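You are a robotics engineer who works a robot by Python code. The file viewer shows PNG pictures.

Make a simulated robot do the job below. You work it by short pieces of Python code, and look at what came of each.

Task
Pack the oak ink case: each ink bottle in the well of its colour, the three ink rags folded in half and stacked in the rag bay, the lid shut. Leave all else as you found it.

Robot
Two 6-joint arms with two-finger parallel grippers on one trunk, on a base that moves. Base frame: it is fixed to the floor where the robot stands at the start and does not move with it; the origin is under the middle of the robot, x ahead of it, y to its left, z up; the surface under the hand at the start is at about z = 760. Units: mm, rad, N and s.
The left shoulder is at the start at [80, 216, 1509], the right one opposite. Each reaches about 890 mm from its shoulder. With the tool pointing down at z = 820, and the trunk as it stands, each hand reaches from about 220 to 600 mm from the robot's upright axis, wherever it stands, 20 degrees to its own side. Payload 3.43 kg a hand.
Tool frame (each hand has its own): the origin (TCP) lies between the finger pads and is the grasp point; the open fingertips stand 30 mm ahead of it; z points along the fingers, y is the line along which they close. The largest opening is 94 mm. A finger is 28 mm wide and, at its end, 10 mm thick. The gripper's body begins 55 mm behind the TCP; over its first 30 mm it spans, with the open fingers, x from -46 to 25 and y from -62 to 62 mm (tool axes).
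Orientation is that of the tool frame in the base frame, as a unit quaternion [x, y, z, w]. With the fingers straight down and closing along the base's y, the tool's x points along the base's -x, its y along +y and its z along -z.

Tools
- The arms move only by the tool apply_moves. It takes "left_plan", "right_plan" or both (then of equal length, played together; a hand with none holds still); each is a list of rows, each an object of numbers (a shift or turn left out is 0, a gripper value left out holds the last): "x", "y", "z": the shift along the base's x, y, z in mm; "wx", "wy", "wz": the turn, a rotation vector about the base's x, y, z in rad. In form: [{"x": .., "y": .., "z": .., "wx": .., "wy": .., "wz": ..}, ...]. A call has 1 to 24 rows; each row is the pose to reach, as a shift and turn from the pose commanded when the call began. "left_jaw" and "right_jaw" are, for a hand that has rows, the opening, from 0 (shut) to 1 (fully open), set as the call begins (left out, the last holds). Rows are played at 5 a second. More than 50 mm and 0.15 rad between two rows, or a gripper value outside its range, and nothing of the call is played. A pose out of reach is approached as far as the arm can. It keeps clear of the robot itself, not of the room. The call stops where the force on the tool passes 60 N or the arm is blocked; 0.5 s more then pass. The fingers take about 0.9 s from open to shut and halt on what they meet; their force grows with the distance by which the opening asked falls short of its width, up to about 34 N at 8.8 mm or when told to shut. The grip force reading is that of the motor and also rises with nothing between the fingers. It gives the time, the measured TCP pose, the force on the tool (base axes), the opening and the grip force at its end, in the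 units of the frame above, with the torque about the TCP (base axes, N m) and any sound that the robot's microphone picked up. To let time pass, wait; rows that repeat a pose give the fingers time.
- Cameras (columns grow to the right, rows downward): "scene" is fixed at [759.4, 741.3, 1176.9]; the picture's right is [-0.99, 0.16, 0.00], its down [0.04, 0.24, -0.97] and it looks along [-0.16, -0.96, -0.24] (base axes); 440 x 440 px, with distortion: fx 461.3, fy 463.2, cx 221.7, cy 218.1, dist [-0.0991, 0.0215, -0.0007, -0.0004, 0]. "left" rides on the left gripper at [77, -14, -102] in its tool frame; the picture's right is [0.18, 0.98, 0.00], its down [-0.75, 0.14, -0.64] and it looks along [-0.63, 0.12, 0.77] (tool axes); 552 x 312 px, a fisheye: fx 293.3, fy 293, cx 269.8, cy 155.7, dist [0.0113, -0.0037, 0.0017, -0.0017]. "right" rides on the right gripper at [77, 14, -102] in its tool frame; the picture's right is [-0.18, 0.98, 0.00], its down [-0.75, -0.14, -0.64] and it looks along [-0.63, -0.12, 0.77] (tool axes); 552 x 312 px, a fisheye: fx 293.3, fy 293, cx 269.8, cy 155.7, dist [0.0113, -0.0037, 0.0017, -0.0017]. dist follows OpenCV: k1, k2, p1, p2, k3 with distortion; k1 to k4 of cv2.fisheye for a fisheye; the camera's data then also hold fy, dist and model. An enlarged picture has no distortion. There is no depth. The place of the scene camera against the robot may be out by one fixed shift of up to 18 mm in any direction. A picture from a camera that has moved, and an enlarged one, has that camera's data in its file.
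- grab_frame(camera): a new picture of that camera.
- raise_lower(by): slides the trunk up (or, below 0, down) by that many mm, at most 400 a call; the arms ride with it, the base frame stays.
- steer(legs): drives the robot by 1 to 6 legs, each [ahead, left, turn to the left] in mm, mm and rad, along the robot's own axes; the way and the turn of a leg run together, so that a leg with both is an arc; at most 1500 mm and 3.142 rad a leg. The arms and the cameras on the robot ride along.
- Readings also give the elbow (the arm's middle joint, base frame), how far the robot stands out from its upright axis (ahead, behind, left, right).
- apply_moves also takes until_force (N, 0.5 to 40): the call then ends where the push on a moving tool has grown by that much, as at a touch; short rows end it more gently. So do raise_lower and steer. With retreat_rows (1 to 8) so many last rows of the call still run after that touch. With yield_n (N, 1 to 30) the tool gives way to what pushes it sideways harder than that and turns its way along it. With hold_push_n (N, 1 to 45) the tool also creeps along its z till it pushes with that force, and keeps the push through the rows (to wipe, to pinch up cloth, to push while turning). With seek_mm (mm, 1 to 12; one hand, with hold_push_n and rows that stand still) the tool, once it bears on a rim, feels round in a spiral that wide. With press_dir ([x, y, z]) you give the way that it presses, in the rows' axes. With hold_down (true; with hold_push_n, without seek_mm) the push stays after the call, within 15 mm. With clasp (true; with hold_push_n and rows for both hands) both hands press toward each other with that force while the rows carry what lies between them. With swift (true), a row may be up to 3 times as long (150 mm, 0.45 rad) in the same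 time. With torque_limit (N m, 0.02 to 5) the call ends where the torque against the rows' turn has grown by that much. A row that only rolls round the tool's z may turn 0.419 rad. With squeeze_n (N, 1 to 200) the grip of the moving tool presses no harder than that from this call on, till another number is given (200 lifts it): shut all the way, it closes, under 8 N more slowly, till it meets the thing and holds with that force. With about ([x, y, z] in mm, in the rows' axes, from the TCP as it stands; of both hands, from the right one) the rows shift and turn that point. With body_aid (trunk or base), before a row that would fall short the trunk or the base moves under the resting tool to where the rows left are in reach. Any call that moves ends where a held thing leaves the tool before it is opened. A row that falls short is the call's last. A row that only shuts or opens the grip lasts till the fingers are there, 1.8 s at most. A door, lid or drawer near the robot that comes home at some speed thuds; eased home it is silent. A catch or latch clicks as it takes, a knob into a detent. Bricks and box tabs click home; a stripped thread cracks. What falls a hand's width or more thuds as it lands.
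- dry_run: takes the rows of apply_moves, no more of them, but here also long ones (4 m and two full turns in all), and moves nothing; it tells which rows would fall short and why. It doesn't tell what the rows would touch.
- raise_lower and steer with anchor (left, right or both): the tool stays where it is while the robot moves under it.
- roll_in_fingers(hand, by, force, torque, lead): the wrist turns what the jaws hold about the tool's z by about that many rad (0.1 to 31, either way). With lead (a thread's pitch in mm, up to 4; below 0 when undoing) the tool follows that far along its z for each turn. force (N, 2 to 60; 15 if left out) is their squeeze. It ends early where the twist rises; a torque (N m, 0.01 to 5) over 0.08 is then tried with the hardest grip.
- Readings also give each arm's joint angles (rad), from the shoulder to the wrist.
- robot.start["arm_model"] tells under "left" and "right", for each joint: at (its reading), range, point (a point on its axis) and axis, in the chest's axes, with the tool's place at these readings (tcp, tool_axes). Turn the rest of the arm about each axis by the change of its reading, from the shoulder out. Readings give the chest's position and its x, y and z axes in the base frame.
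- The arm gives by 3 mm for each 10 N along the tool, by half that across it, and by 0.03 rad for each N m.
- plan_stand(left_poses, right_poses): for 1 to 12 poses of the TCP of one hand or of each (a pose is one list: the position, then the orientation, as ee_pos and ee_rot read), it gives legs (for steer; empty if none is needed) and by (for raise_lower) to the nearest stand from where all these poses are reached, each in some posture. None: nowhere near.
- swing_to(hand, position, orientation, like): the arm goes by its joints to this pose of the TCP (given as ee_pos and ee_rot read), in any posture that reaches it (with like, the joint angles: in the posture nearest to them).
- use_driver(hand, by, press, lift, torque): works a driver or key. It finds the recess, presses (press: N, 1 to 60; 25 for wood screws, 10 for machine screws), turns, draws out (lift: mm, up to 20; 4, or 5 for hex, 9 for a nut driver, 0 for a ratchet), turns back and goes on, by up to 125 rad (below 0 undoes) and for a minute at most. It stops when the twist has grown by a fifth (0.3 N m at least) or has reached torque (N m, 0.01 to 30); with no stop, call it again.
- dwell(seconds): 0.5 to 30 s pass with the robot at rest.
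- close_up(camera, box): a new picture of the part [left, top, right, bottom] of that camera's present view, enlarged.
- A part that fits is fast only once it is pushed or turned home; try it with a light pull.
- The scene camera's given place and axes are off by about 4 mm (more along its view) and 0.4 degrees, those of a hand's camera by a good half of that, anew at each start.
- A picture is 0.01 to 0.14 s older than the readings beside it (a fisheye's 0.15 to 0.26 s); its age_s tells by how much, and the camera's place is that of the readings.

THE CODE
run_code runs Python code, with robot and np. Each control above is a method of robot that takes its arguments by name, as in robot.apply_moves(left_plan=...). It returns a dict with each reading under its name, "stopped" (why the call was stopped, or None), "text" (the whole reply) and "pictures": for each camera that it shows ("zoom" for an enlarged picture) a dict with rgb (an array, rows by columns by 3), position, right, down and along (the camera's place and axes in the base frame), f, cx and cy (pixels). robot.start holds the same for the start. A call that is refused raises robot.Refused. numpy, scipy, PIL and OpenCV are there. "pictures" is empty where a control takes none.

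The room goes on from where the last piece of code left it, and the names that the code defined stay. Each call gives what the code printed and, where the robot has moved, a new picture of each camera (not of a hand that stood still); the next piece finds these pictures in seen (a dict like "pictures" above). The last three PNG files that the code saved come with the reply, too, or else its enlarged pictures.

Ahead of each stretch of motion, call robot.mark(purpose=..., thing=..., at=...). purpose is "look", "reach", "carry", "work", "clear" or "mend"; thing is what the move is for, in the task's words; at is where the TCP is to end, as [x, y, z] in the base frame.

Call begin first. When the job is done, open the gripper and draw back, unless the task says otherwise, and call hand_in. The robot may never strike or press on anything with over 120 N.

Request:
begin()

```text
The code runs in /workdir/runs/start0.
time: 0.0
left_ee_pos: [491.8, 261.1, 1045.4]
left_ee_rot: [0.0, 1.0, 0.0, 0.0]
left_wrist_force: [0.0, 0.0, 0.0]
left_moment: [0.0, 0.0, 0.0]
left_opening: 93.9
left_grasp_force: 0.0
left_joint angles: [0.11, 0.197, 0.0, 1.777, 0.0, -1.972, -0.11]
left_elbow: [187.0, 227.0, 1160.0]
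right_ee_pos: [524.7, -174.2, 1058.2]
right_ee_rot: [0.0, 1.0, 0.0, 0.0]
right_wrist_force: [0.0, 0.0, 0.0]
right_moment: [0.0, 0.0, 0.0]
right_opening: 93.9
right_grasp_force: 0.0
right_joint angles: [-0.093, 0.293, 0.0, 1.684, 0.0, -1.976, 0.094]
right_elbow: [219.0, -203.0, 1172.0]
trunk travel left (down, up): [-840.0, 0.0]
robot x, y, heading: [2.3, -2.4, 0.002]
stands out: [570.0, 330.0, 320.0, 300.0]
chest position: [0.3, 0.0, 1508.4]
chest axes: [[1.0, 0.0, -0.0002], [0.0, 1.0, 0.0], [0.0002, 0.0, 1.0]]
at 0 s; pictures: scene, right, left
```

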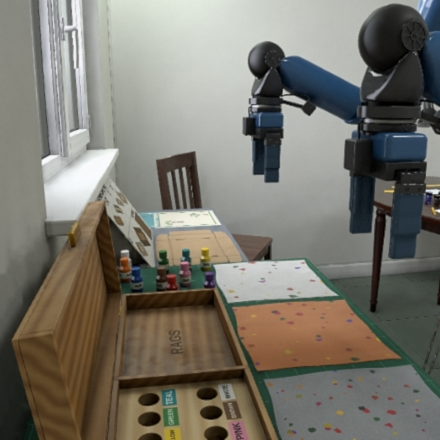

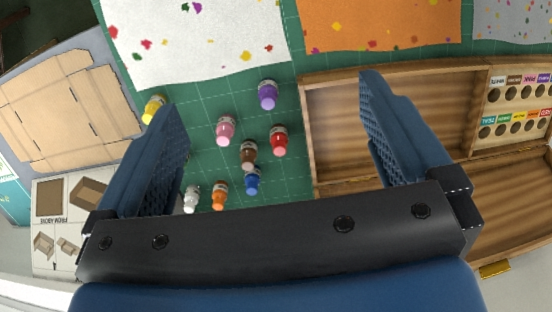

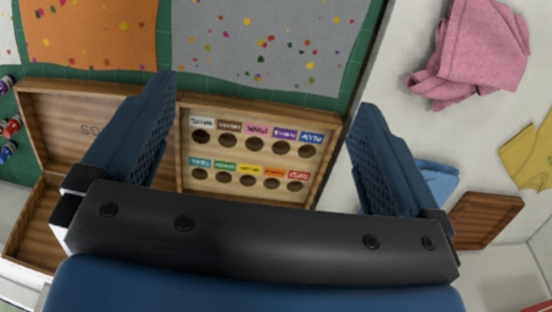

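```python
import json
print(robot.start.keys())
for k,v in robot.start['pictures'].items():
    print(k,{a:(b if a!='rgb' else b.shape) for a,b in v.items()})
print(robot.start['arm_model'])
from PIL import Image
def save(p,name,scale=1):
    im=Image.fromarray(p['rgb'] if isinstance(p,dict) else p)
    if scale!=1: im=im.resize((int(im.width*scale),int(im.height*scale)),Image.LANCZOS)
    im.save(name)
S0=robot.start['pictures']
save(S0['scene'],'s.png',2.5);save(S0['right'],'r.png',2.5);save(S0['left'],'l.png',2.5)
```

```text
dict_keys(['stopped', 'text', 'time', 'left_ee_pos', 'left_ee_rot', 'left_wrist_force', 'left_moment', 'left_opening', 'left_grasp_force', 'left_joint angles', 'left_elbow', 'right_ee_pos', 'right_ee_rot', 'right_wrist_force', 'right_moment', 'right_opening', 'right_grasp_force', 'right_joint angles', 'right_elbow', 'trunk travel left (down, up)', 'robot x, y, heading', 'stands out', 'chest position', 'chest axes', 'pictures', 'arm_model'])
scene {'position': array([ 759.4,  741.3, 1176.9]), 'right': array([-0.9869,  0.1612,  0.    ]), 'down': array([ 0.0388,  0.2376, -0.9706]), 'along': array([-0.1564, -0.9579, -0.2408]), 'f': 461.3, 'cx': 221.7, 'cy': 218.1, 'fy': 463.2, 'dist': array([-0.0991,  0.0215, -0.0007, -0.0004,  0.    ]), 'model': 'radial', 'age_s': 0.062, 'rgb': (440, 440, 3)}
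right {'position': array([ 447.8, -160.3, 1160.9]), 'right': array([ 0.1852,  0.9827, -0.001 ]), 'down': array([ 0.7536, -0.1413,  0.6419]), 'along': array([ 0.6307, -0.1196, -0.7667]), 'f': 293.3, 'cx': 269.8, 'cy': 155.7, 'fy': 293.0, 'dist': array([ 0.0113, -0.0037,  0.0017, -0.0017]), 'model': 'fisheye', 'age_s': 0.203, 'rgb': (312, 552, 3)}
left {'position': array([ 415.5,  246.6, 1148.5]), 'right': array([-1.843e-01,  9.829e-01, -7.000e-04]), 'down': array([0.7536, 0.1418, 0.6419]), 'along': array([ 0.631 ,  0.1178, -0.7668]), 'f': 293.3, 'cx': 269.8, 'cy': 155.7, 'fy': 293.0, 'dist': array([ 0.0113, -0.0037,  0.0017, -0.0017]), 'model': 'fisheye', 'age_s': 0.241, 'rgb': (312, 552, 3)}
{'left': {'at': [0.10996, 0.19722, 0.0, 1.77587, 0.0, -1.97292, -0.10943], 'range': [[-1.8675, 1.8675], [-1.15192, 2.16421], [0.0, 0.0], [0.03491, 2.56563], [-2.86234, 2.86234], [-2.00713, 2.00713], [-3.00197, 3.00197]], 'point': [[79.6, 215.6, 102.1], [79.7, 215.6, 0.2], [100.9, 217.9, -106.4], [186.4, 227.4, -347.9], [293.7, 239.2, -342.2], [491.2, 261.0, -257.6], [491.2, 261.1, -327.6]], 'axis': [[-0.0002, 0.0, 1.0], [0.1098, -0.994, 0.0], [0.0, 0.0, 0.0], [0.1098, -0.994, 0.0], [-0.9145, -0.101, -0.3918], [0.1098, -0.994, -0.0001], [-0.0004, -0.0001, 1.0]], 'slides': [False, False, False, False, False, False, False], 'tcp': [491.3, 261.1, -462.6], 'tool_axes': [[-1.0, -0.0005, -0.0004], [-0.0005, 1.0, 0.0001], [0.0004, 0.0001, -1.0]]}, 'right': {'at': [-0.09303, 0.29269, 0.0, 1.68337, -0.00035, -1.97624, 0.09372], 'range': [[-1.8675, 1.8675], [-1.15192, 2.16421], [0.0, 0.0], [0.03491, 2.56563], [-2.86234, 2.86234], [-2.00713, 2.00713], [-3.00197, 3.00197]], 'point': [[79.6, -215.7, 102.1], [79.7, -215.7, 0.2], [110.9, -212.7, -103.9], [219.1, -202.6, -336.1], [326.7, -192.6, -330.0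], [524.2, -174.2, -244.8], [524.2, -174.2, -314.8]], 'axis': [[0.0002, 0.0, -1.0], [0.0929, -0.9957, 0.0], [0.0, 0.0, 0.0], [0.0929, -0.9957, 0.0], [0.9149, 0.0854, 0.3946], [0.0928, -0.9957, 0.0003], [0.0002, -0.0003, -1.0]], 'slides': [False, False, False, False, False, False, False], 'tcp': [524.3, -174.2, -449.8], 'tool_axes': [[-1.0, 0.0009, -0.0002], [0.0009, 1.0, -0.0003], [0.0002, -0.0003, -1.0]]}}
at 0 s; pictures: s.png, r.png, l.png
```

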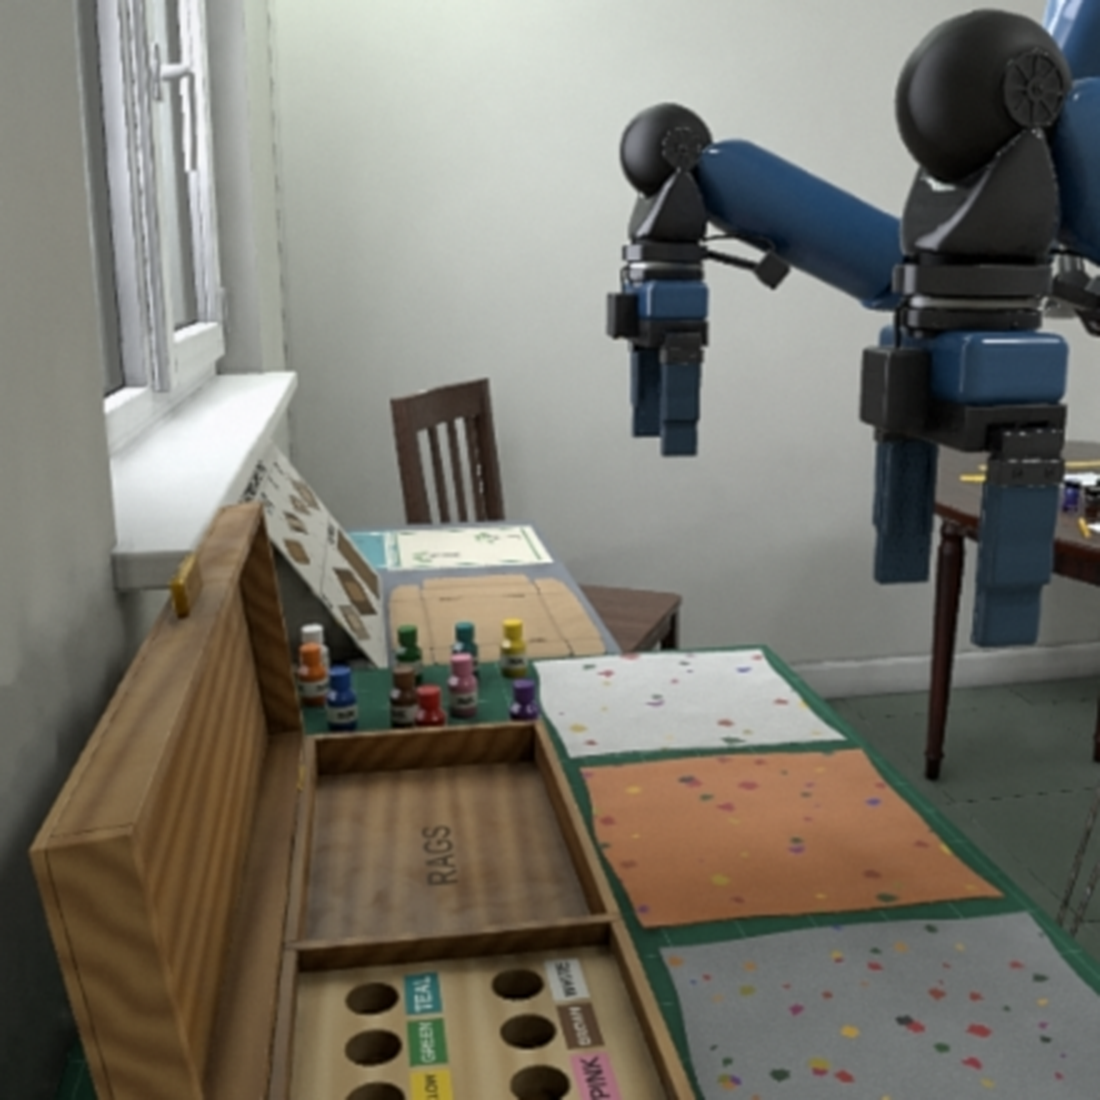

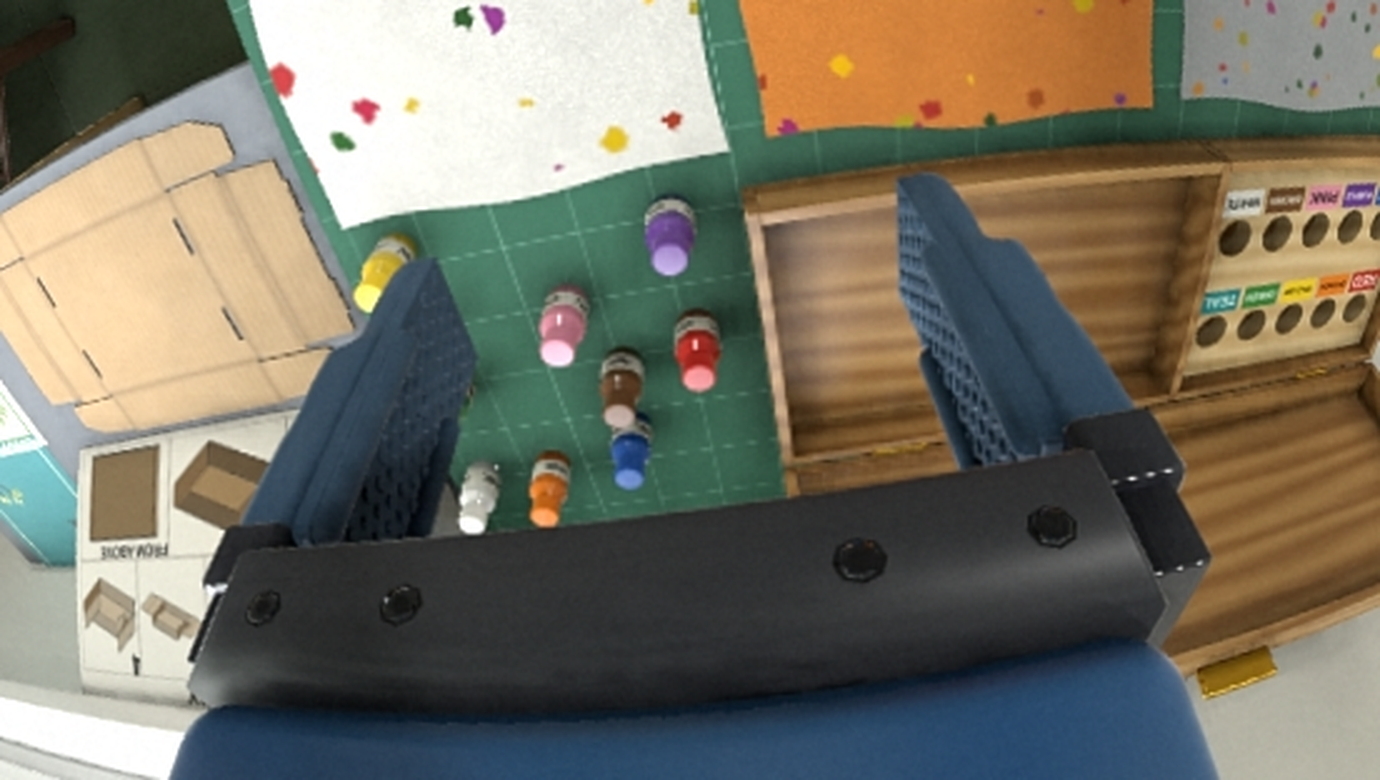

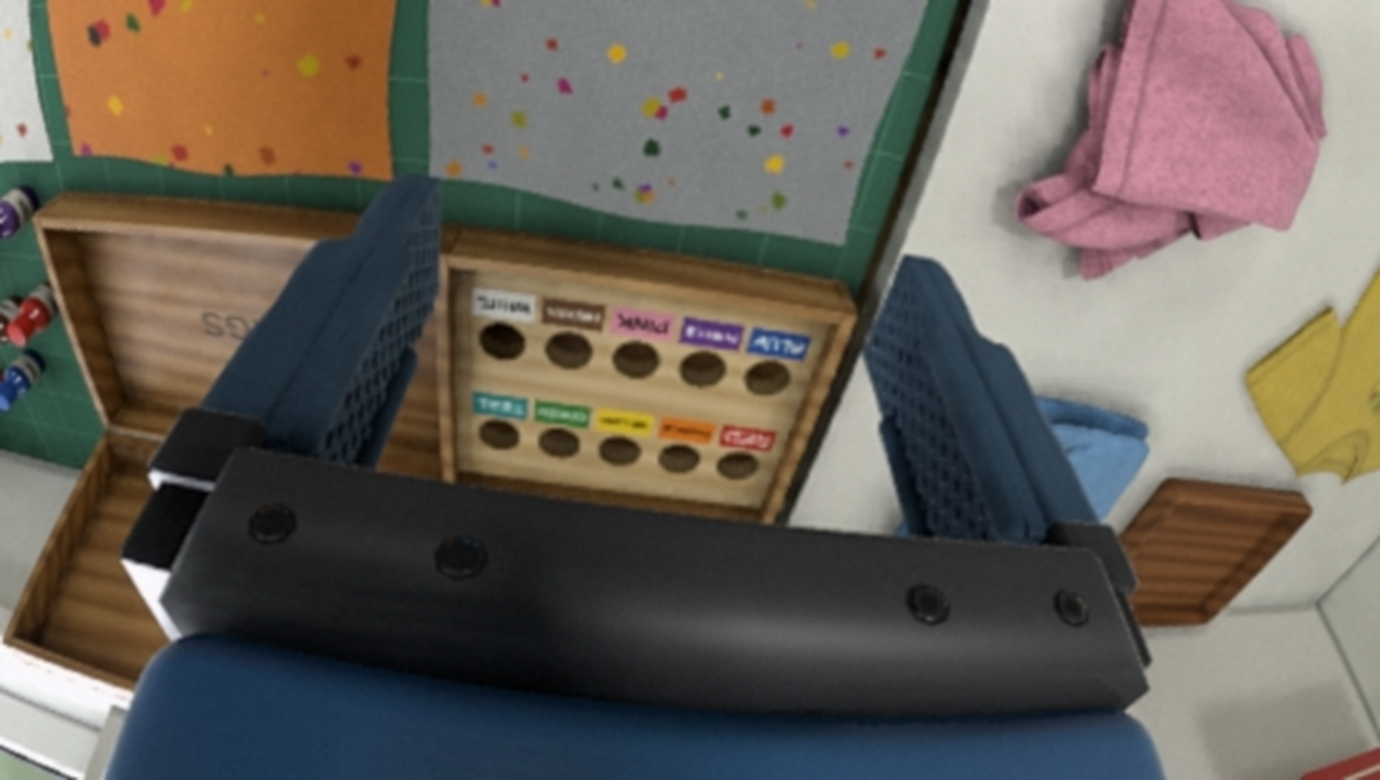

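```python
z=robot.close_up(camera='scene',box=[105,230,225,310]); Z1=z['pictures']['zoom']
print({a:(b if a!='rgb' else b.shape) for a,b in Z1.items()})
save(Z1,'z1.png',2)
z=robot.close_up(camera='right',box=[130,60,300,230]); Z2=z['pictures']['zoom']
print({a:(b if a!='rgb' else b.shape) for a,b in Z2.items()})
save(Z2,'z2.png',2)
z=robot.close_up(camera='left',box=[165,85,350,215]); Z3=z['pictures']['zoom']
print({a:(b if a!='rgb' else b.shape) for a,b in Z3.items()})
save(Z3,'z3.png',2)
```

```text
{'position': array([ 759.4,  741.3, 1176.9]), 'right': array([-0.9869,  0.1612,  0.    ]), 'down': array([ 0.0388,  0.2376, -0.9706]), 'along': array([-0.1564, -0.9579, -0.2408]), 'f': 1674.8, 'cx': 427.9, 'cy': 30.3, 'age_s': 0.062, 'rgb': (440, 440, 3)}
{'position': array([ 447.8, -160.3, 1160.9]), 'right': array([ 0.1852,  0.9827, -0.001 ]), 'down': array([ 0.7536, -0.1413,  0.6419]), 'along': array([ 0.6307, -0.1196, -0.7667]), 'f': 852.7, 'cx': 458.5, 'cy': 312.5, 'age_s': 0.203, 'rgb': (552, 552, 3)}
{'position': array([ 415.5,  246.6, 1148.5]), 'right': array([-1.843e-01,  9.829e-01, -7.000e-04]), 'down': array([0.7536, 0.1418, 0.6419]), 'along': array([ 0.631 ,  0.1178, -0.7668]), 'f': 828.6, 'cx': 314.8, 'cy': 293.6, 'age_s': 0.241, 'rgb': (552, 552, 3)}
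at 0 s; pictures: z1.png, z2.png, z3.png
```

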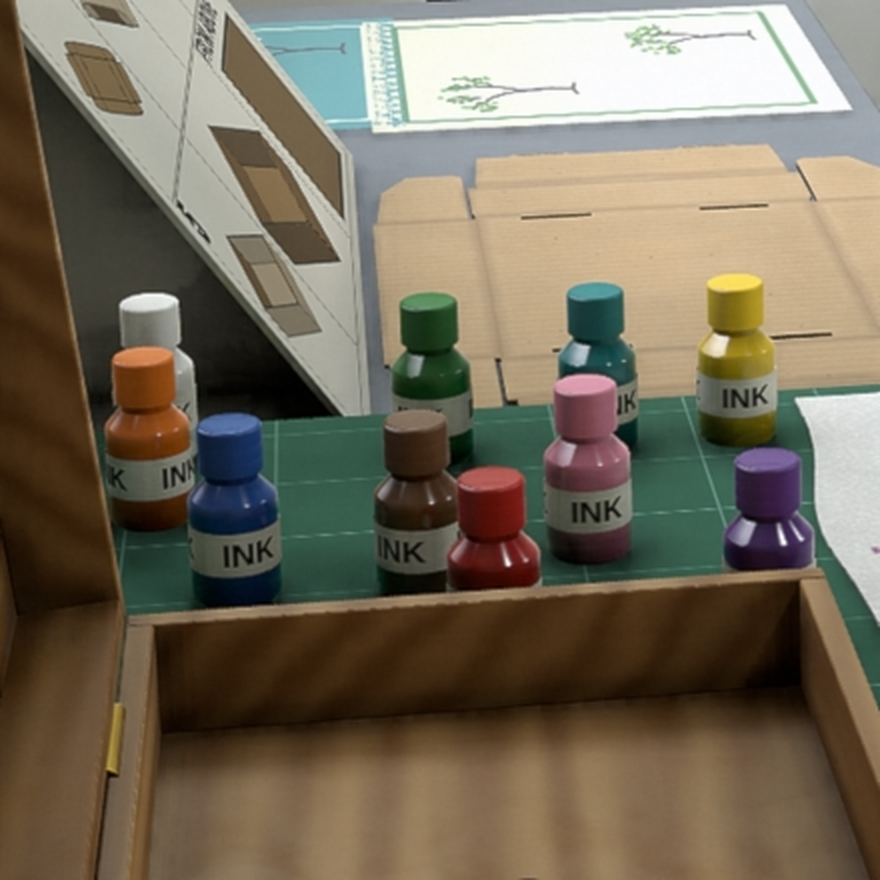

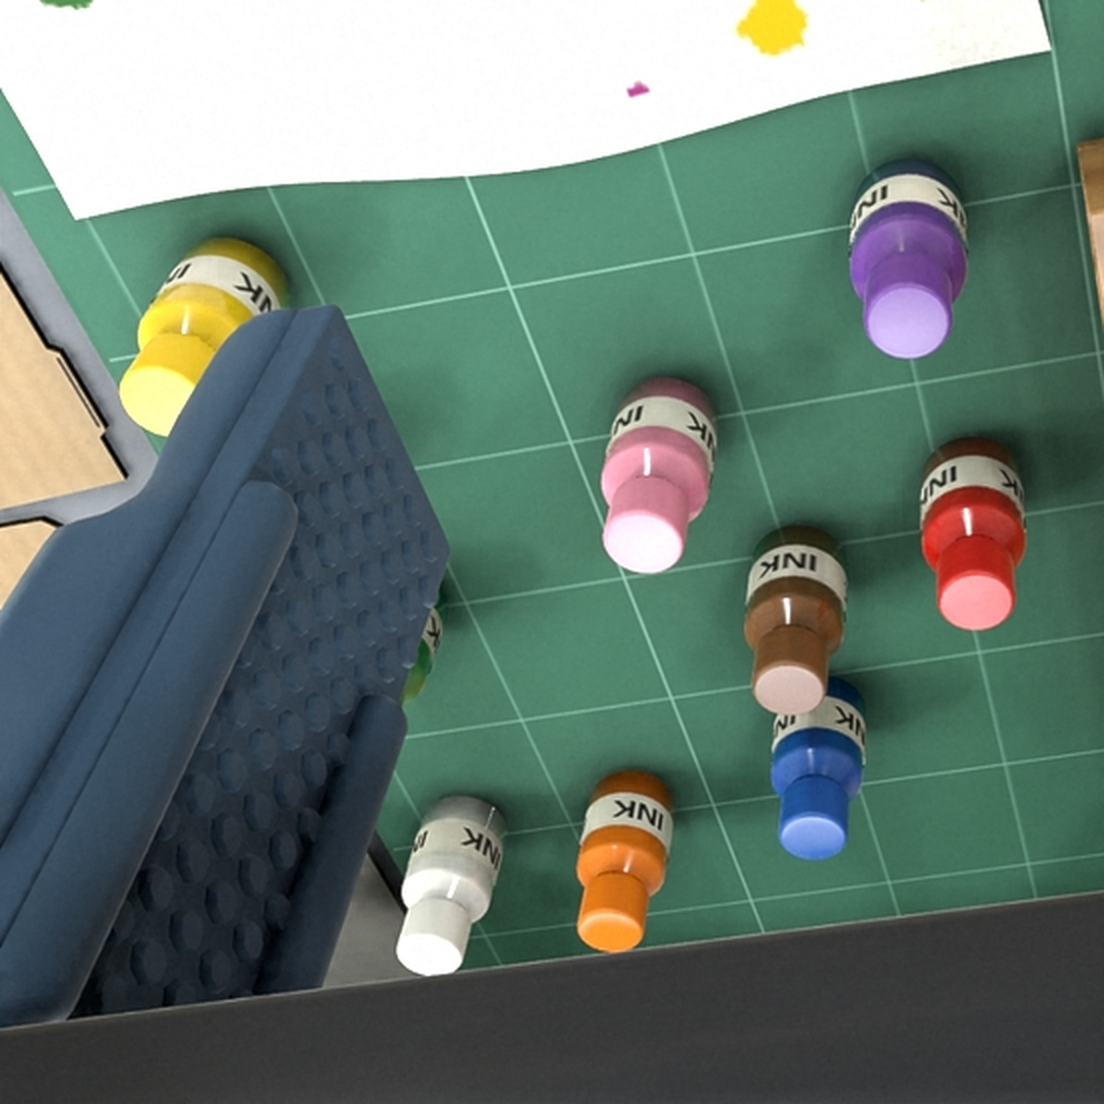

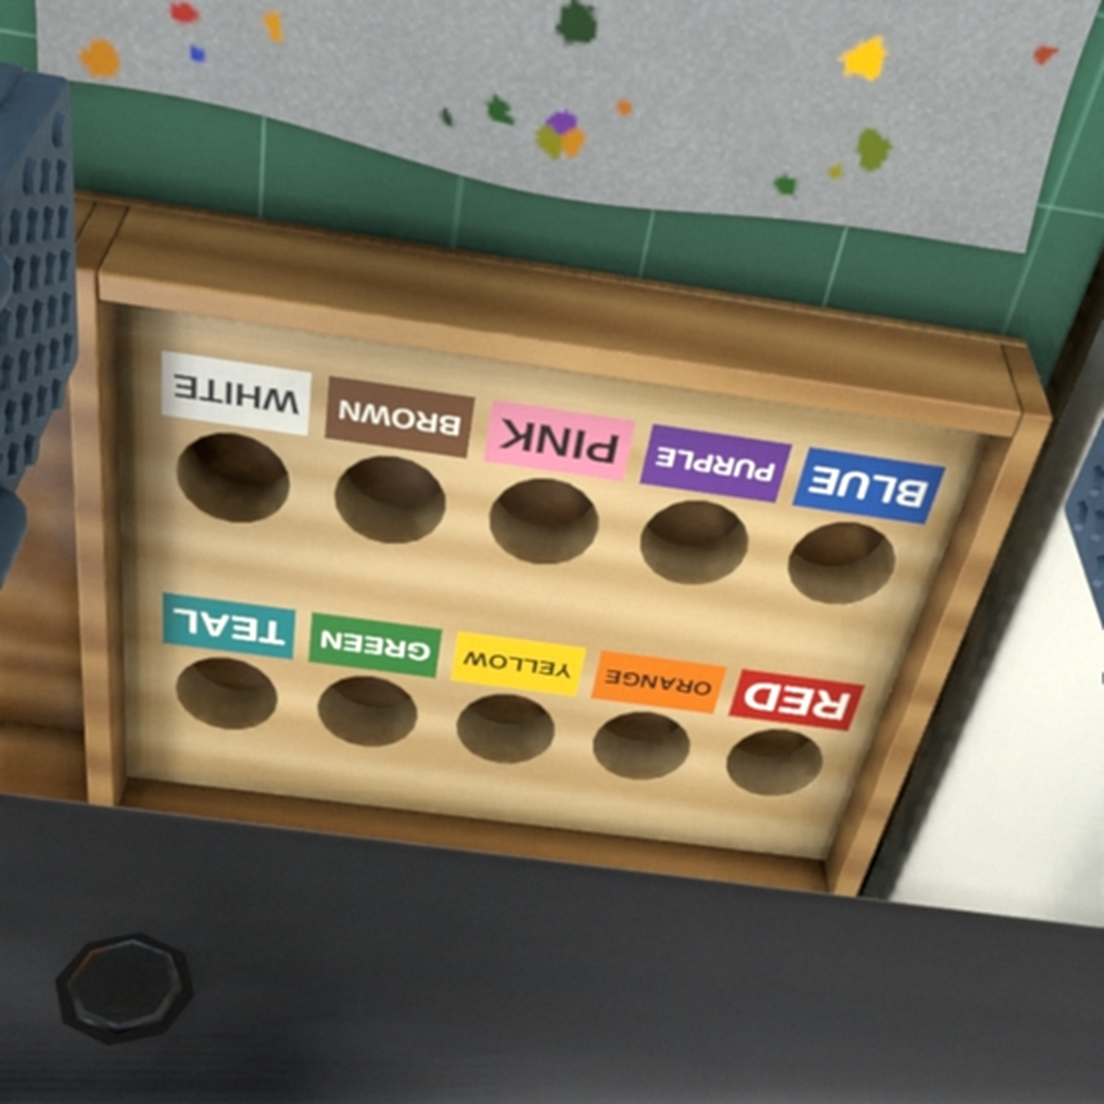

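```python
import cv2
from scipy.spatial.transform import Rotation as Rot
from scipy.optimize import least_squares
np.set_printoptions(precision=1,suppress=True,linewidth=160)
def camR(p):
    M=np.stack([p['right'],p['down'],p['along']],1).astype(float)
    U,_,Vt=np.linalg.svd(M); return U@Vt
def Kof(p): return np.array([[p['f'],0,p['cx']],[0,p.get('fy',p['f']),p['cy']],[0,0,1.]])
def ray(p,u,v):
    pt=np.array([[[u,v]]],float); m=p.get('model')
    if m=='fisheye': n=cv2.fisheye.undistortPoints(pt,Kof(p),np.array(p['dist'],float))[0,0]
    elif m=='radial': n=cv2.undistortPoints(pt,Kof(p),np.array(p['dist'],float))[0,0]
    else: n=np.array([(u-p['cx'])/p['f'],(v-p['cy'])/p.get('fy',p['f'])])
    d=camR(p)@np.array([n[0],n[1],1.]); return np.array(p['position'],float),d/np.linalg.norm(d)
def proj(p,P):
    P=np.atleast_2d(np.array(P,float)); C=(P-p['position'])@camR(p); m=p.get('model')
    fy=p.get('fy',p['f'])
    if m=='fisheye':
        r=np.hypot(C[:,0],C[:,1]); th=np.arctan2(r,C[:,2]); k=p['dist']
        td=th*(1+k[0]*th**2+k[1]*th**4+k[2]*th**6+k[3]*th**8); s=td/np.maximum(r,1e-9)
        x,y=C[:,0]*s,C[:,1]*s
    else:
        z=np.where(C[:,2]>1e-3,C[:,2],np.nan)
        x,y=C[:,0]/z,C[:,1]/z
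        if m=='radial':
            k1,k2,p1,p2,k3=p['dist']; r2=x*x+y*y; s=1+k1*r2+k2*r2**2+k3*r2**3
            x,y=x*s+2*p1*x*y+p2*(r2+2*x*x), y*s+p1*(r2+2*y*y)+2*p2*x*y
    return np.stack([x*p['f']+p['cx'],y*fy+p['cy']],1)
def onz(p,u,v,z):
    o,d=ray(p,u,v); return o+d*(z-o[2])/d[2]
def tri(*obs):
    A=np.zeros((3,3));b=np.zeros(3);rs=[]
    for p,u,v in obs:
        o,d=ray(p,u,v); M=np.eye(3)-np.outer(d,d); A+=M;b+=M@o; rs.append((M,o))
    X=np.linalg.solve(A,b); return X,[round(float(np.linalg.norm(M@(X-o))),1) for M,o in rs]
def ortho(p,z,xr=(250,900),yr=(-500,450),s=1.2,grid=True):
    # picture: up = +x, right = -y
    xs=np.arange(xr[1],xr[0],-1/s); ys=np.arange(yr[1],yr[0],-1/s)
    X,Y=np.meshgrid(xs,ys,indexing='ij'); P=np.stack([X.ravel(),Y.ravel(),np.full(X.size,z)],1)
    uv=np.nan_to_num(proj(p,P),nan=-10).astype(np.float32).reshape(X.shape+(2,))
    im=cv2.remap(p['rgb'],uv[...,0],uv[...,1],cv2.INTER_CUBIC)
    if grid:
        for x in range(int(np.ceil(xr[0]/50)*50),int(xr[1]),50):
            r=int(round((xr[1]-x)*s)); cv2.putText(im,str(x),(2,r),0,0.4,(255,255,0),1)
            for y in range(int(np.ceil(yr[0]/50)*50),int(yr[1]),50):
                c=int(round((yr[1]-y)*s)); cv2.drawMarker(im,(c,r),(255,0,255),0,6,1)
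        for y in range(int(np.ceil(yr[0]/50)*50),int(yr[1]),50):
            cv2.putText(im,str(y),(int((yr[1]-y)*s)-10,12),0,0.4,(255,255,0),1)
    return im
def h(u,s=2): return (u+0.5)/s-0.5
caps={'white':((149,301),(429,953)),'orange':((143,355),(611,929)),'blue':((229,421),(812,835)),'brown':((416,418),(789,688)),'red':((491,477),(975,600)),'pink':((585,383),(643,541)),'purple':((768,458),(907,320)),'yellow':((735,282),(158,398))}
for k,(a,b) in caps.items():
    print(k,*tri((Z1,h(a[0]),h(a[1])),(Z2,h(b[0]),h(b[1]))))
for n in ['scene','right','left']: save(ortho(S0[n],760),f'o_{n}.png')
```

```text
white [ 824.4 -383.9  821.5] [3.2, 3.2]
orange [ 823.9 -325.7  821.5] [3.1, 3.1]
blue [ 795.  -256.6  821.5] [2.9, 2.9]
brown [ 738.1 -249.7  821.6] [3.1, 3.1]
red [ 718.  -196.2  821. ] [3.0, 3.0]
pink [ 683.8 -274.   821.4] [3.1, 3.1]
purple [ 635.4 -198.   820.9] [2.9, 2.9]
yellow [ 623.1 -373.2  820.8] [3.2, 3.2]
at 0 s; pictures: o_scene.png, o_right.png, o_left.png
```

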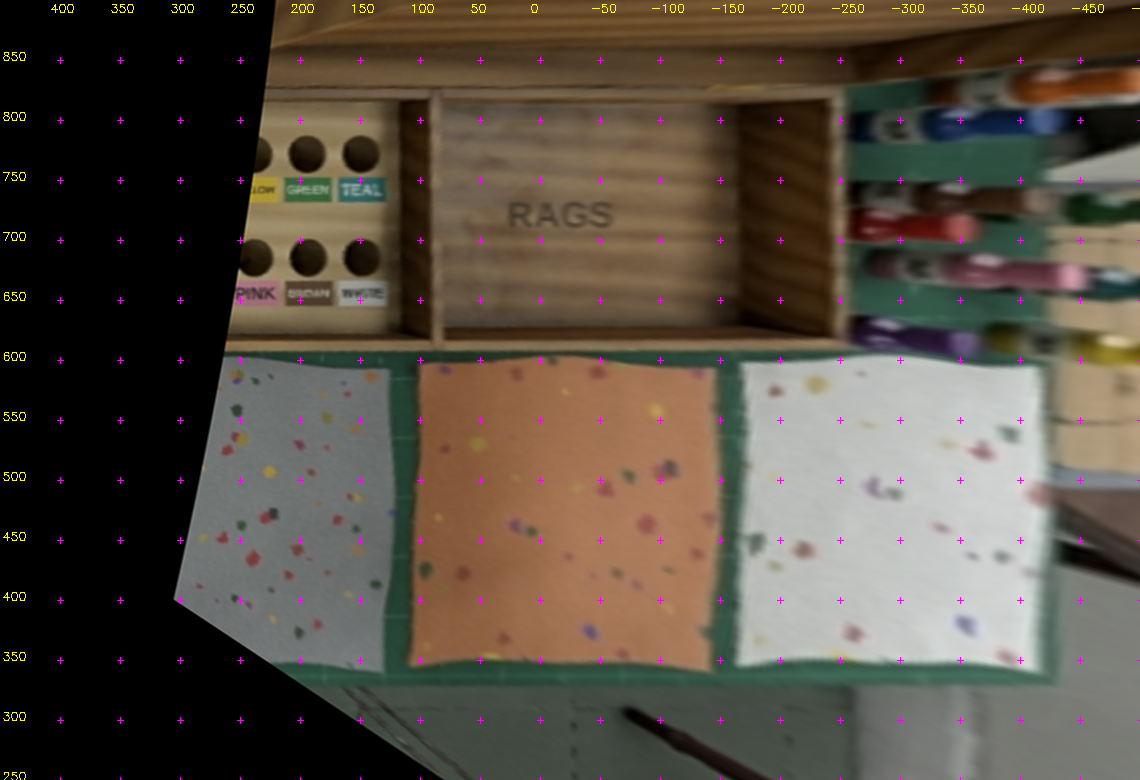

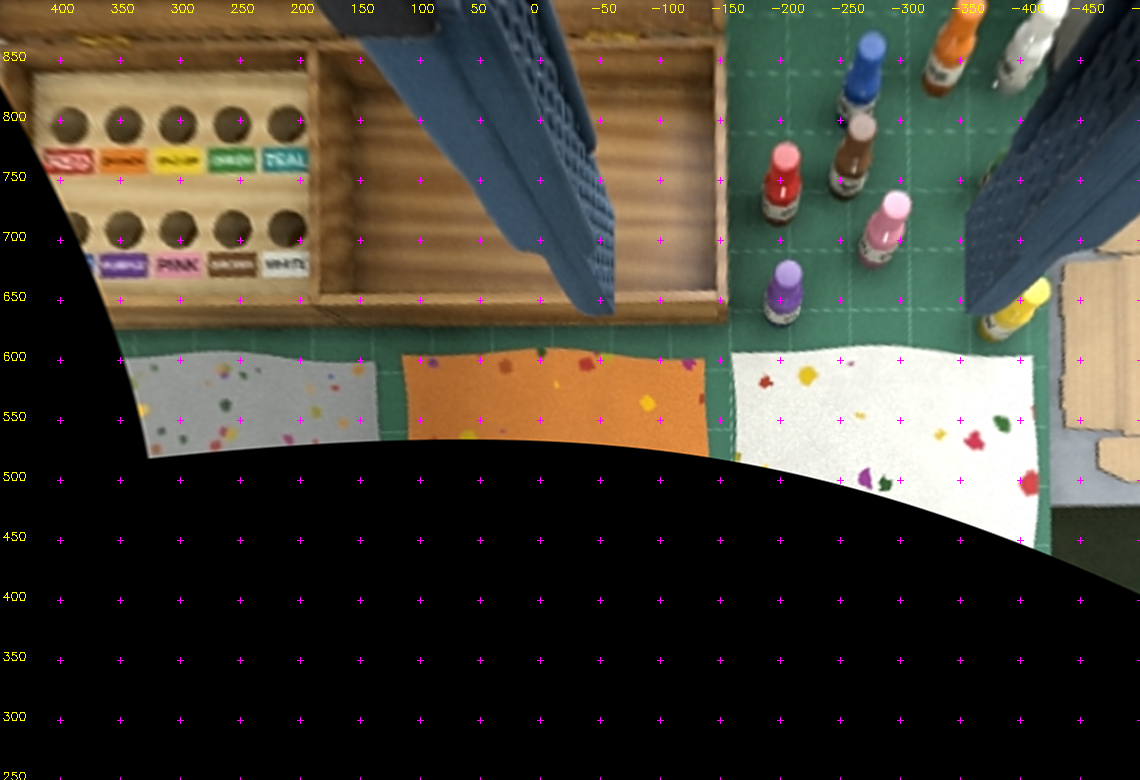

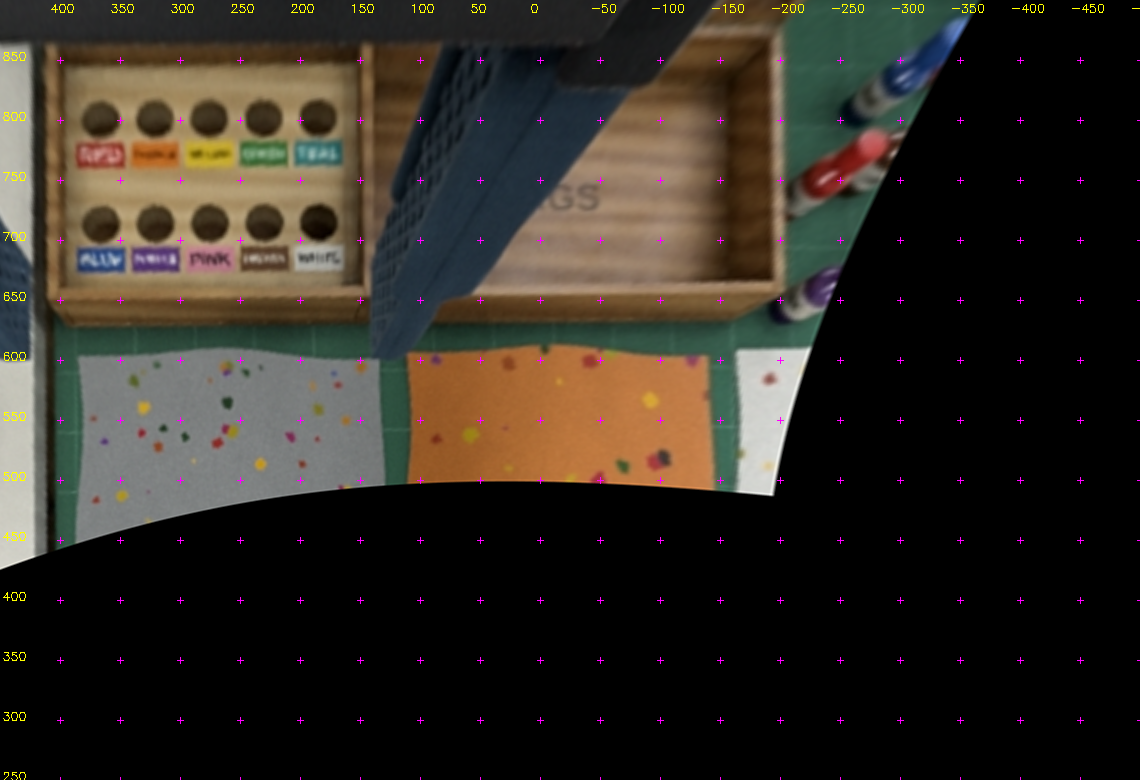

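```python
def zoom(cam,box,name=None,s=2):
    p=robot.close_up(camera=cam,box=list(box))['pictures']['zoom']
    if name: save(p,name,s)
    return p
Z4=zoom('right',[440,30,552,180],'z4.png')
Z5=zoom('left',[0,50,130,290],'z5.png')
Z6=zoom('scene',[0,190,250,440],'z6.png',2.5)
for z in (Z4,Z5,Z6): print(z['rgb'].shape,z['f'],z['cx'],z['cy'])
```

```text
(552, 552, 3) 599.5 -392.6 449.6
(552, 552, 3) 434.3 704.0 236.5
(440, 440, 3) 777.3 390.9 48.9
at 0 s; pictures: z4.png, z5.png, z6.png
```

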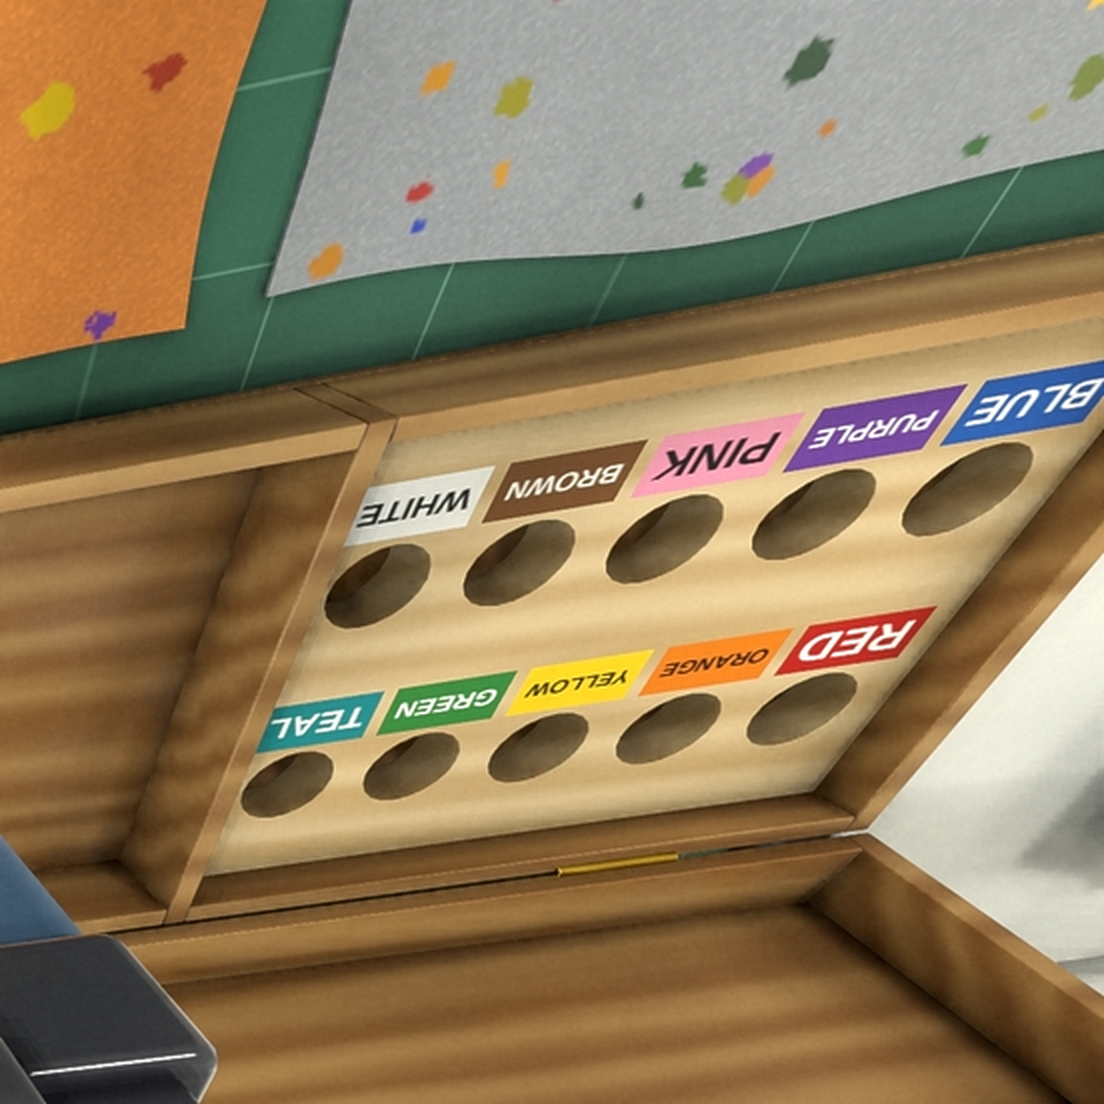

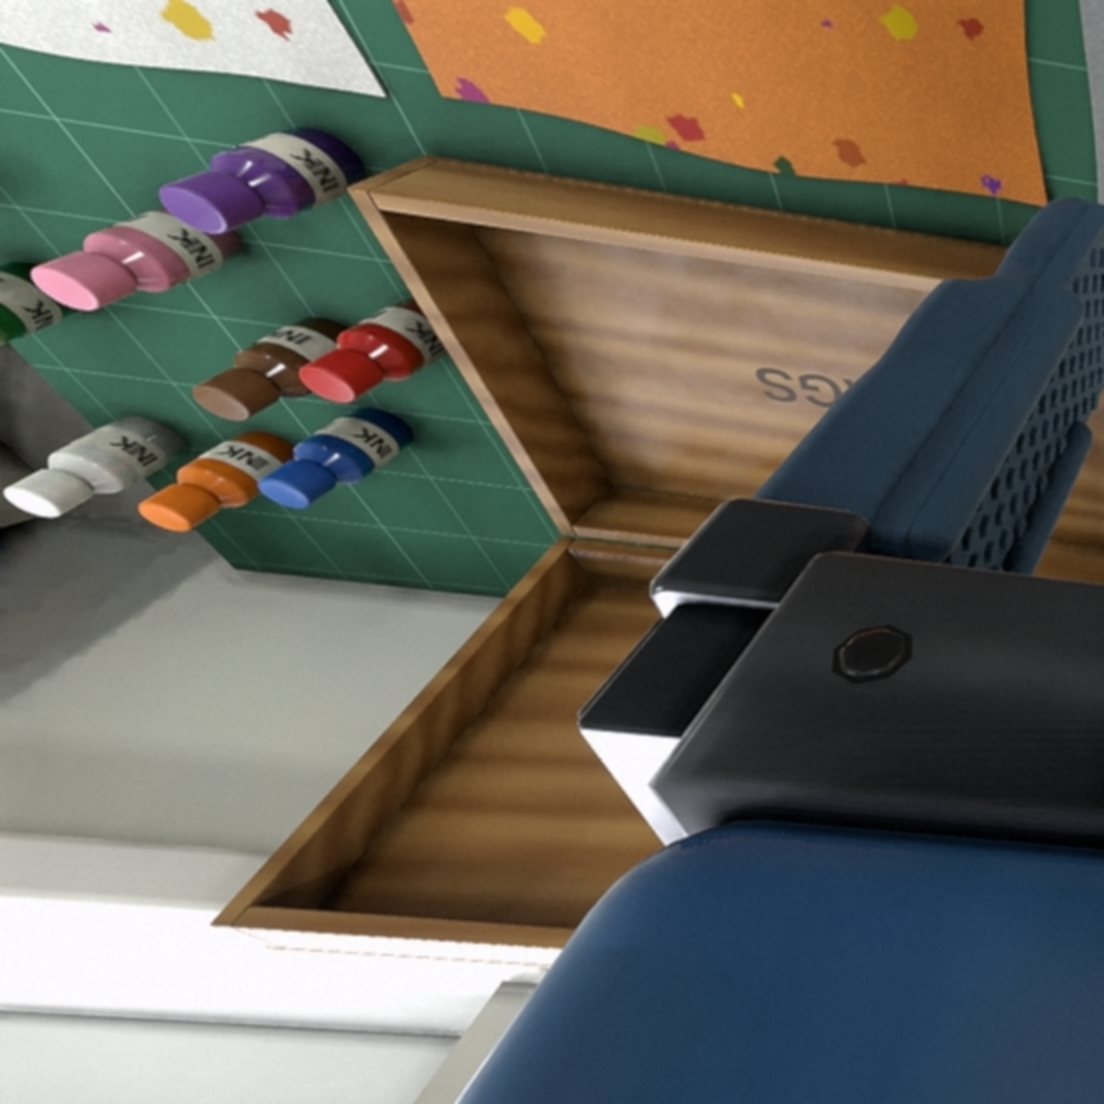

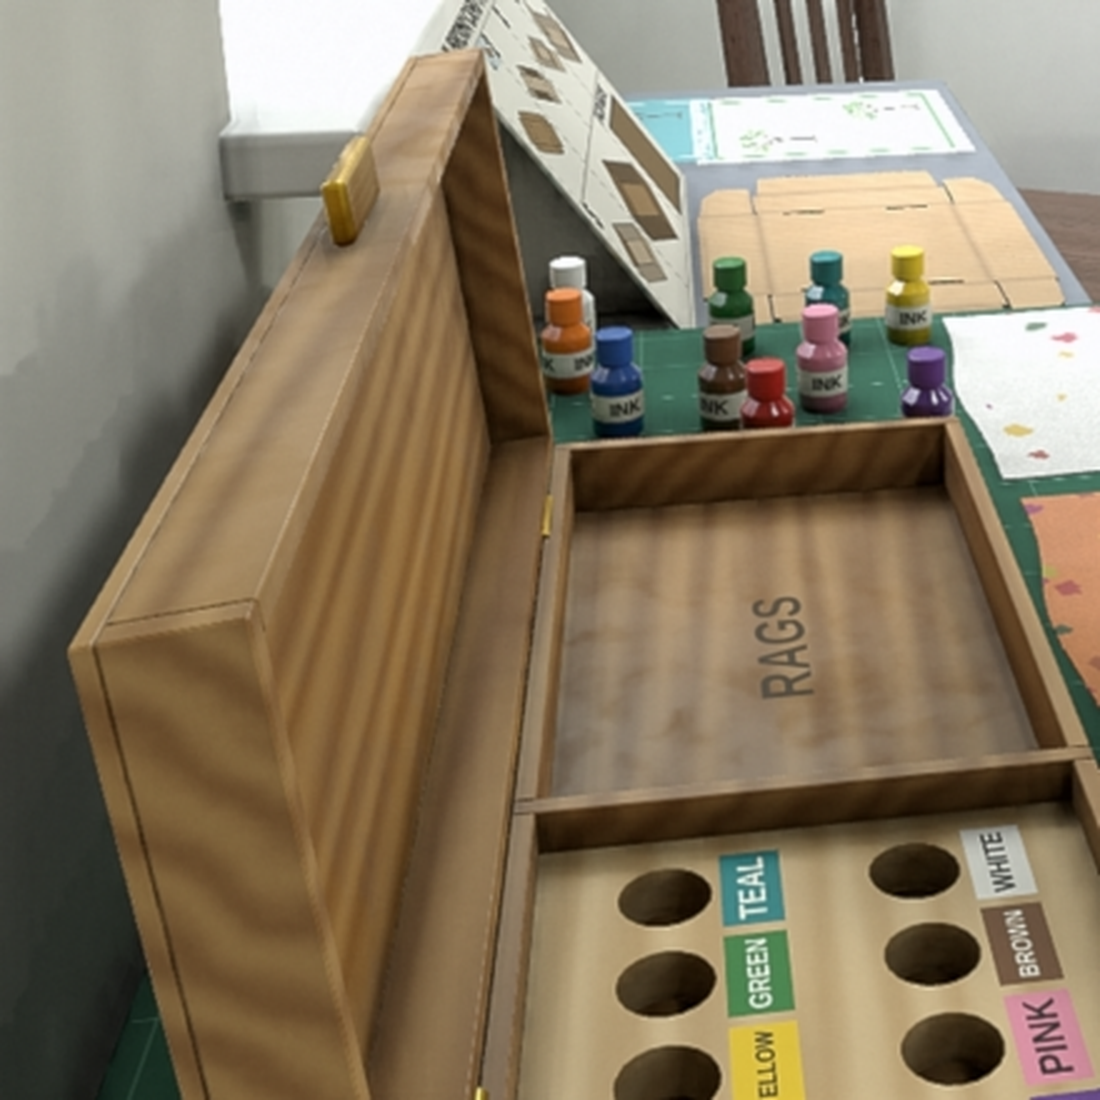

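```python
def corr(p,c):
    # c: 6 numbers (shift mm, rotvec mrad) in the camera's own axes
    R=camR(p); R2=R@Rot.from_rotvec(np.array(c[3:])/1000).as_matrix(); q=dict(p)
    q['position']=np.array(p['position'])+R@np.array(c[:3]); q['right'],q['down'],q['along']=R2.T; return q
PIC={'Z1':(Z1,'scene',2),'Z2':(Z2,'right',2),'Z3':(Z3,'left',2),'Z4':(Z4,'right',2),'Z5':(Z5,'left',2),'Z6':(Z6,'scene',2.5)}
OBS={}
def ob(n,**k):
    for pic,(u,v) in k.items(): OBS.setdefault(n,[]).append((pic,h(u,PIC[pic][2]),h(v,PIC[pic][2])))
for k,(a,b) in caps.items(): ob('b_'+k,Z1=a,Z2=b)
ob('b_white',Z5=(33,501));ob('b_orange',Z5=(164,516));ob('b_blue',Z5=(284,492));ob('b_brown',Z5=(220,403));ob('b_red',Z5=(327,384));ob('b_pink',Z5=(64,288));ob('b_purple',Z5=(193,210))
ob('w_white',Z3=(233,477),Z4=(377,586),Z6=(914,870));ob('w_brown',Z3=(390,499),Z4=(519,562),Z6=(932,954));ob('w_pink',Z3=(544,521),Z4=(665,538),Z6=(952,1048))
ob('w_purple',Z3=(694,542),Z4=(813,514));ob('w_blue',Z3=(841,562),Z4=(967,489))
ob('w_teal',Z3=(226,693),Z4=(287,785),Z6=(664,897));ob('w_green',Z3=(367,711),Z4=(411,766),Z6=(665,984));ob('w_yellow',Z3=(505,728),Z4=(538,747));ob('w_orange',Z3=(641,745),Z4=(668,728));ob('w_red',Z3=(774,762),Z4=(802,709))
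ob('s_or',Z3=(100,58),Z4=(326,261));ob('s_bl',Z3=(198,53),Z4=(418,226));ob('s_g1',Z3=(447,117),Z4=(639,201));ob('s_g2',Z3=(786,185),Z4=(975,145));ob('s_o2',Z3=(625,107),Z4=(828,128))
ob('s_pu',Z5=(991,183),Z4=(100,324));ob('s_pk',Z5=(102,27),Z2=(638,89));ob('wr_c',Z5=(386,97),Z2=(1050,51),Z6=(1003,478));ob('or_c',Z5=(1046,204),Z4=(186,328))
ob('m_1',Z3=(264,117),Z4=(452,264));ob('m_2',Z3=(653,210),Z4=(811,222));ob('m_3',Z3=(846,227),Z4=(1021,169))
ob('c_frontR',Z5=(349,188),Z6=(958,417));ob('c_divF',Z3=(101,301),Z4=(390,441),Z6=(1072,760));ob('c_divB',Z3=(120,803),Z4=(189,906),Z6=(536,812))
ob('c_backL',Z3=(833,880),Z4=(852,819));ob('lid_R',Z5=(214,924),Z6=(482,48));ob('c_backR',Z5=(573,527),Z6=(571,447));ob('c_floorFR',Z5=(478,228),Z6=(943,485));ob('c_floorBR',Z5=(614,487),Z6=(577,513))
names=list(OBS); cams=['scene','left','right']
X0=np.array([tri(*[(PIC[p][0],u,v) for p,u,v in OBS[n]])[0] for n in names])
def res(x):
    C={c:x[6*i:6*i+6] for i,c in enumerate(cams)}; X=x[18:].reshape(-1,3); r=[]
    Q={k:corr(v[0],C[v[1]]) for k,v in PIC.items()}
    for n,P in zip(names,X):
        for p,u,v in OBS[n]: r+=list((proj(Q[p],P)[0]-[u,v])/0.6)
    r+=list(C['scene']/[10,10,10,5,5,5])+list(C['left']/[1.5,1.5,2,3,3,3])+list(C['right']/[1.5,1.5,2,3,3,3])
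    return np.array(r)
sol=least_squares(res,np.r_[np.zeros(18),X0.ravel()],loss='soft_l1')
CC={c:sol.x[6*i:6*i+6].copy() for i,c in enumerate(cams)}; print(CC,np.sqrt(np.mean(sol.fun**2)))
PT={n:P for n,P in zip(names,sol.x[18:].reshape(-1,3))}
for n in names: print(n,PT[n])
Z1c=corr(Z1,CC['scene']);Z6c=corr(Z6,CC['scene'])
zc=np.mean([PT['b_'+k][2] for k in caps])
for k,uv in {'green':(428,301),'teal':(595,291)}.items():
    PT['b_'+k]=onz(Z1c,h(uv[0]),h(uv[1]),zc); print(k,PT['b_'+k])
```

```text
{'scene': array([ -0.5,  -2. , -13.3,  -1.1,  -6.8,  -0.2]), 'left': array([-0.3, -1.2, -0.2, -0.7,  0.1,  1.3]), 'right': array([ 0.4,  0.8,  0.1,  0.9, -2.6,  0.8])} 1.5408528704161748
b_white [ 834.4 -390.6  816.8]
b_orange [ 833.4 -330.9  817.3]
b_blue [ 803.5 -260.   817.5]
b_brown [ 745.4 -252.9  818. ]
b_red [ 724.7 -198.3  817.7]
b_pink [ 690.2 -277.4  817.9]
b_purple [ 640.6 -199.9  818.1]
b_yellow [ 628.8 -378.6  817. ]
w_white [695.7 189.  784. ]
w_brown [695.3 231.6 783.8]
w_pink [695.  274.2 783.9]
w_purple [694.9 316.7 783.6]
w_blue [694.5 359.1 783.7]
w_teal [778.  189.6 783.7]
w_green [777.7 232.3 783.5]
w_yellow [777.1 274.6 783.7]
w_orange [777.  317.3 783.5]
w_red [776.7 359.8 783.6]
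s_or [592.9 150.3 762.2]
s_bl [587.6 173.3 761.9]
s_g1 [592.7 233.7 761.8]
s_g2 [595.1 320.  761.4]
s_o2 [582.5 276.2 761.3]
s_pu [598.7  88.4 762.6]
s_pk [ 597.7 -258.2  761.9]
wr_c [ 606.5 -159.1  763.1]
or_c [603.7 112.9 765.3]
m_1 [601.6 189.3 760.4]
m_2 [609.  288.4 759.9]
m_3 [604.5 338.3 760.3]
c_frontR [ 630.6 -154.8  800.2]
c_divF [636.  158.8 800.2]
c_divB [819.9 160.  797.8]
c_backL [816.9 388.7 794.9]
lid_R [ 852.9 -153.3  998.8]
c_backR [ 822.  -144.5  801.3]
c_floorFR [ 644.1 -118.2  793.1]
c_floorBR [ 821.3 -145.   767.4]
green [ 737.8 -372.9  817.5]
teal [ 679.2 -374.9  817.5]
at 0 s; pictures: none, as the robot has not moved
```

```python
AM=robot.start['arm_model']
def fk(hand,q,chest=(0.3,0,1508.4),yaw=0.,links=False):
    m=AM[hand]; R=np.eye(3); t=np.zeros(3); pts=[]
    for i in range(7):
        a=np.array(m['axis'][i],float); p=np.array(m['point'][i],float); pts.append(R@p+t)
        if np.linalg.norm(a)<.5: continue
        Ri=Rot.from_rotvec(a/np.linalg.norm(a)*(q[i]-m['at'][i])).as_matrix()
        t=t+R@(p-Ri@p); R=R@Ri
    Rc=Rot.from_rotvec([0,0,yaw]).as_matrix()
    P=Rc@(R@np.array(m['tcp'])+t)+chest; Rt=Rc@R@np.array(m['tool_axes']).T
    if links: return P,Rt,np.array(pts)@Rc.T+chest
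    return P,Rt
R0=Rot.from_quat([0,1,0,0])
def ori(yaw=0,pitch=0,roll=0):
    # degrees; pitch>0: fingers point forward; yaw about base z; roll about the tool's own z first
    return Rot.from_euler('z',yaw,degrees=True)*Rot.from_euler('y',-pitch,degrees=True)*R0*Rot.from_euler('z',-roll,degrees=True)
IDX=[0,1,3,4,5,6]
def ik(hand,P,Rg,chest,yaw=0.,q0=None):
    m=AM[hand]; q0=np.array(m['at'] if q0 is None else q0,float); lo=np.array([m['range'][i][0] for i in IDX]);hi=np.array([m['range'][i][1] for i in IDX])
    def f(x):
        q=np.zeros(7);q[IDX]=x; p,R=fk(hand,q,chest,yaw)
        return np.r_[p-P,200*Rot.from_matrix(Rg.as_matrix().T@R).as_rotvec()]
    s=least_squares(f,np.clip(q0[IDX],lo+1e-3,hi-1e-3),bounds=(lo,hi),max_nfev=60); q=np.zeros(7);q[IDX]=s.x
    return q,float(np.linalg.norm(s.fun))
print(ori(0,30).apply([0,0,1]),ori(20,0).apply([1,0,0]))
def pose(P,R): return [float(a) for a in P]+[float(a) for a in R.as_quat()]
for pit in (0,20,35):
    ps=[pose([834,-391,830],ori(-25,pit)),pose([629,-379,830],ori(-25,pit)),pose([777,360,840],ori(25,pit)),pose([695,189,840],ori(25,pit))]
    try:
        r=robot.plan_stand(right_poses=ps); print(pit,r['text'])
    except Exception as e: print(e)
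print(robot.plan_stand(right_poses=[pose([834,-391,830],ori(0,0))])['text'])
print(robot.plan_stand(right_poses=[pose([1000,-200,830],ori(0,0))])['text'])
print(robot.plan_stand(left_poses=[pose([777,360,840],ori(0,0))])['text'])
```

```text
[ 0.5  0.  -0.9] [-0.9 -0.3  0. ]
0 legs: None
by: None
20 legs: [[150.0, 75.0, 0.0], [0.0, 0.0, 0.524]]
by: -300.0
35 legs: [[150.0, 75.0, 0.0], [0.0, 0.0, 0.524]]
by: -300.0
legs: [[225.0, 0.0, 0.0]]
by: -300.0
legs: None
by: None
legs: [[225.0, 0.0, 0.0]]
by: -200.0
at 0 s; pictures: scene
```

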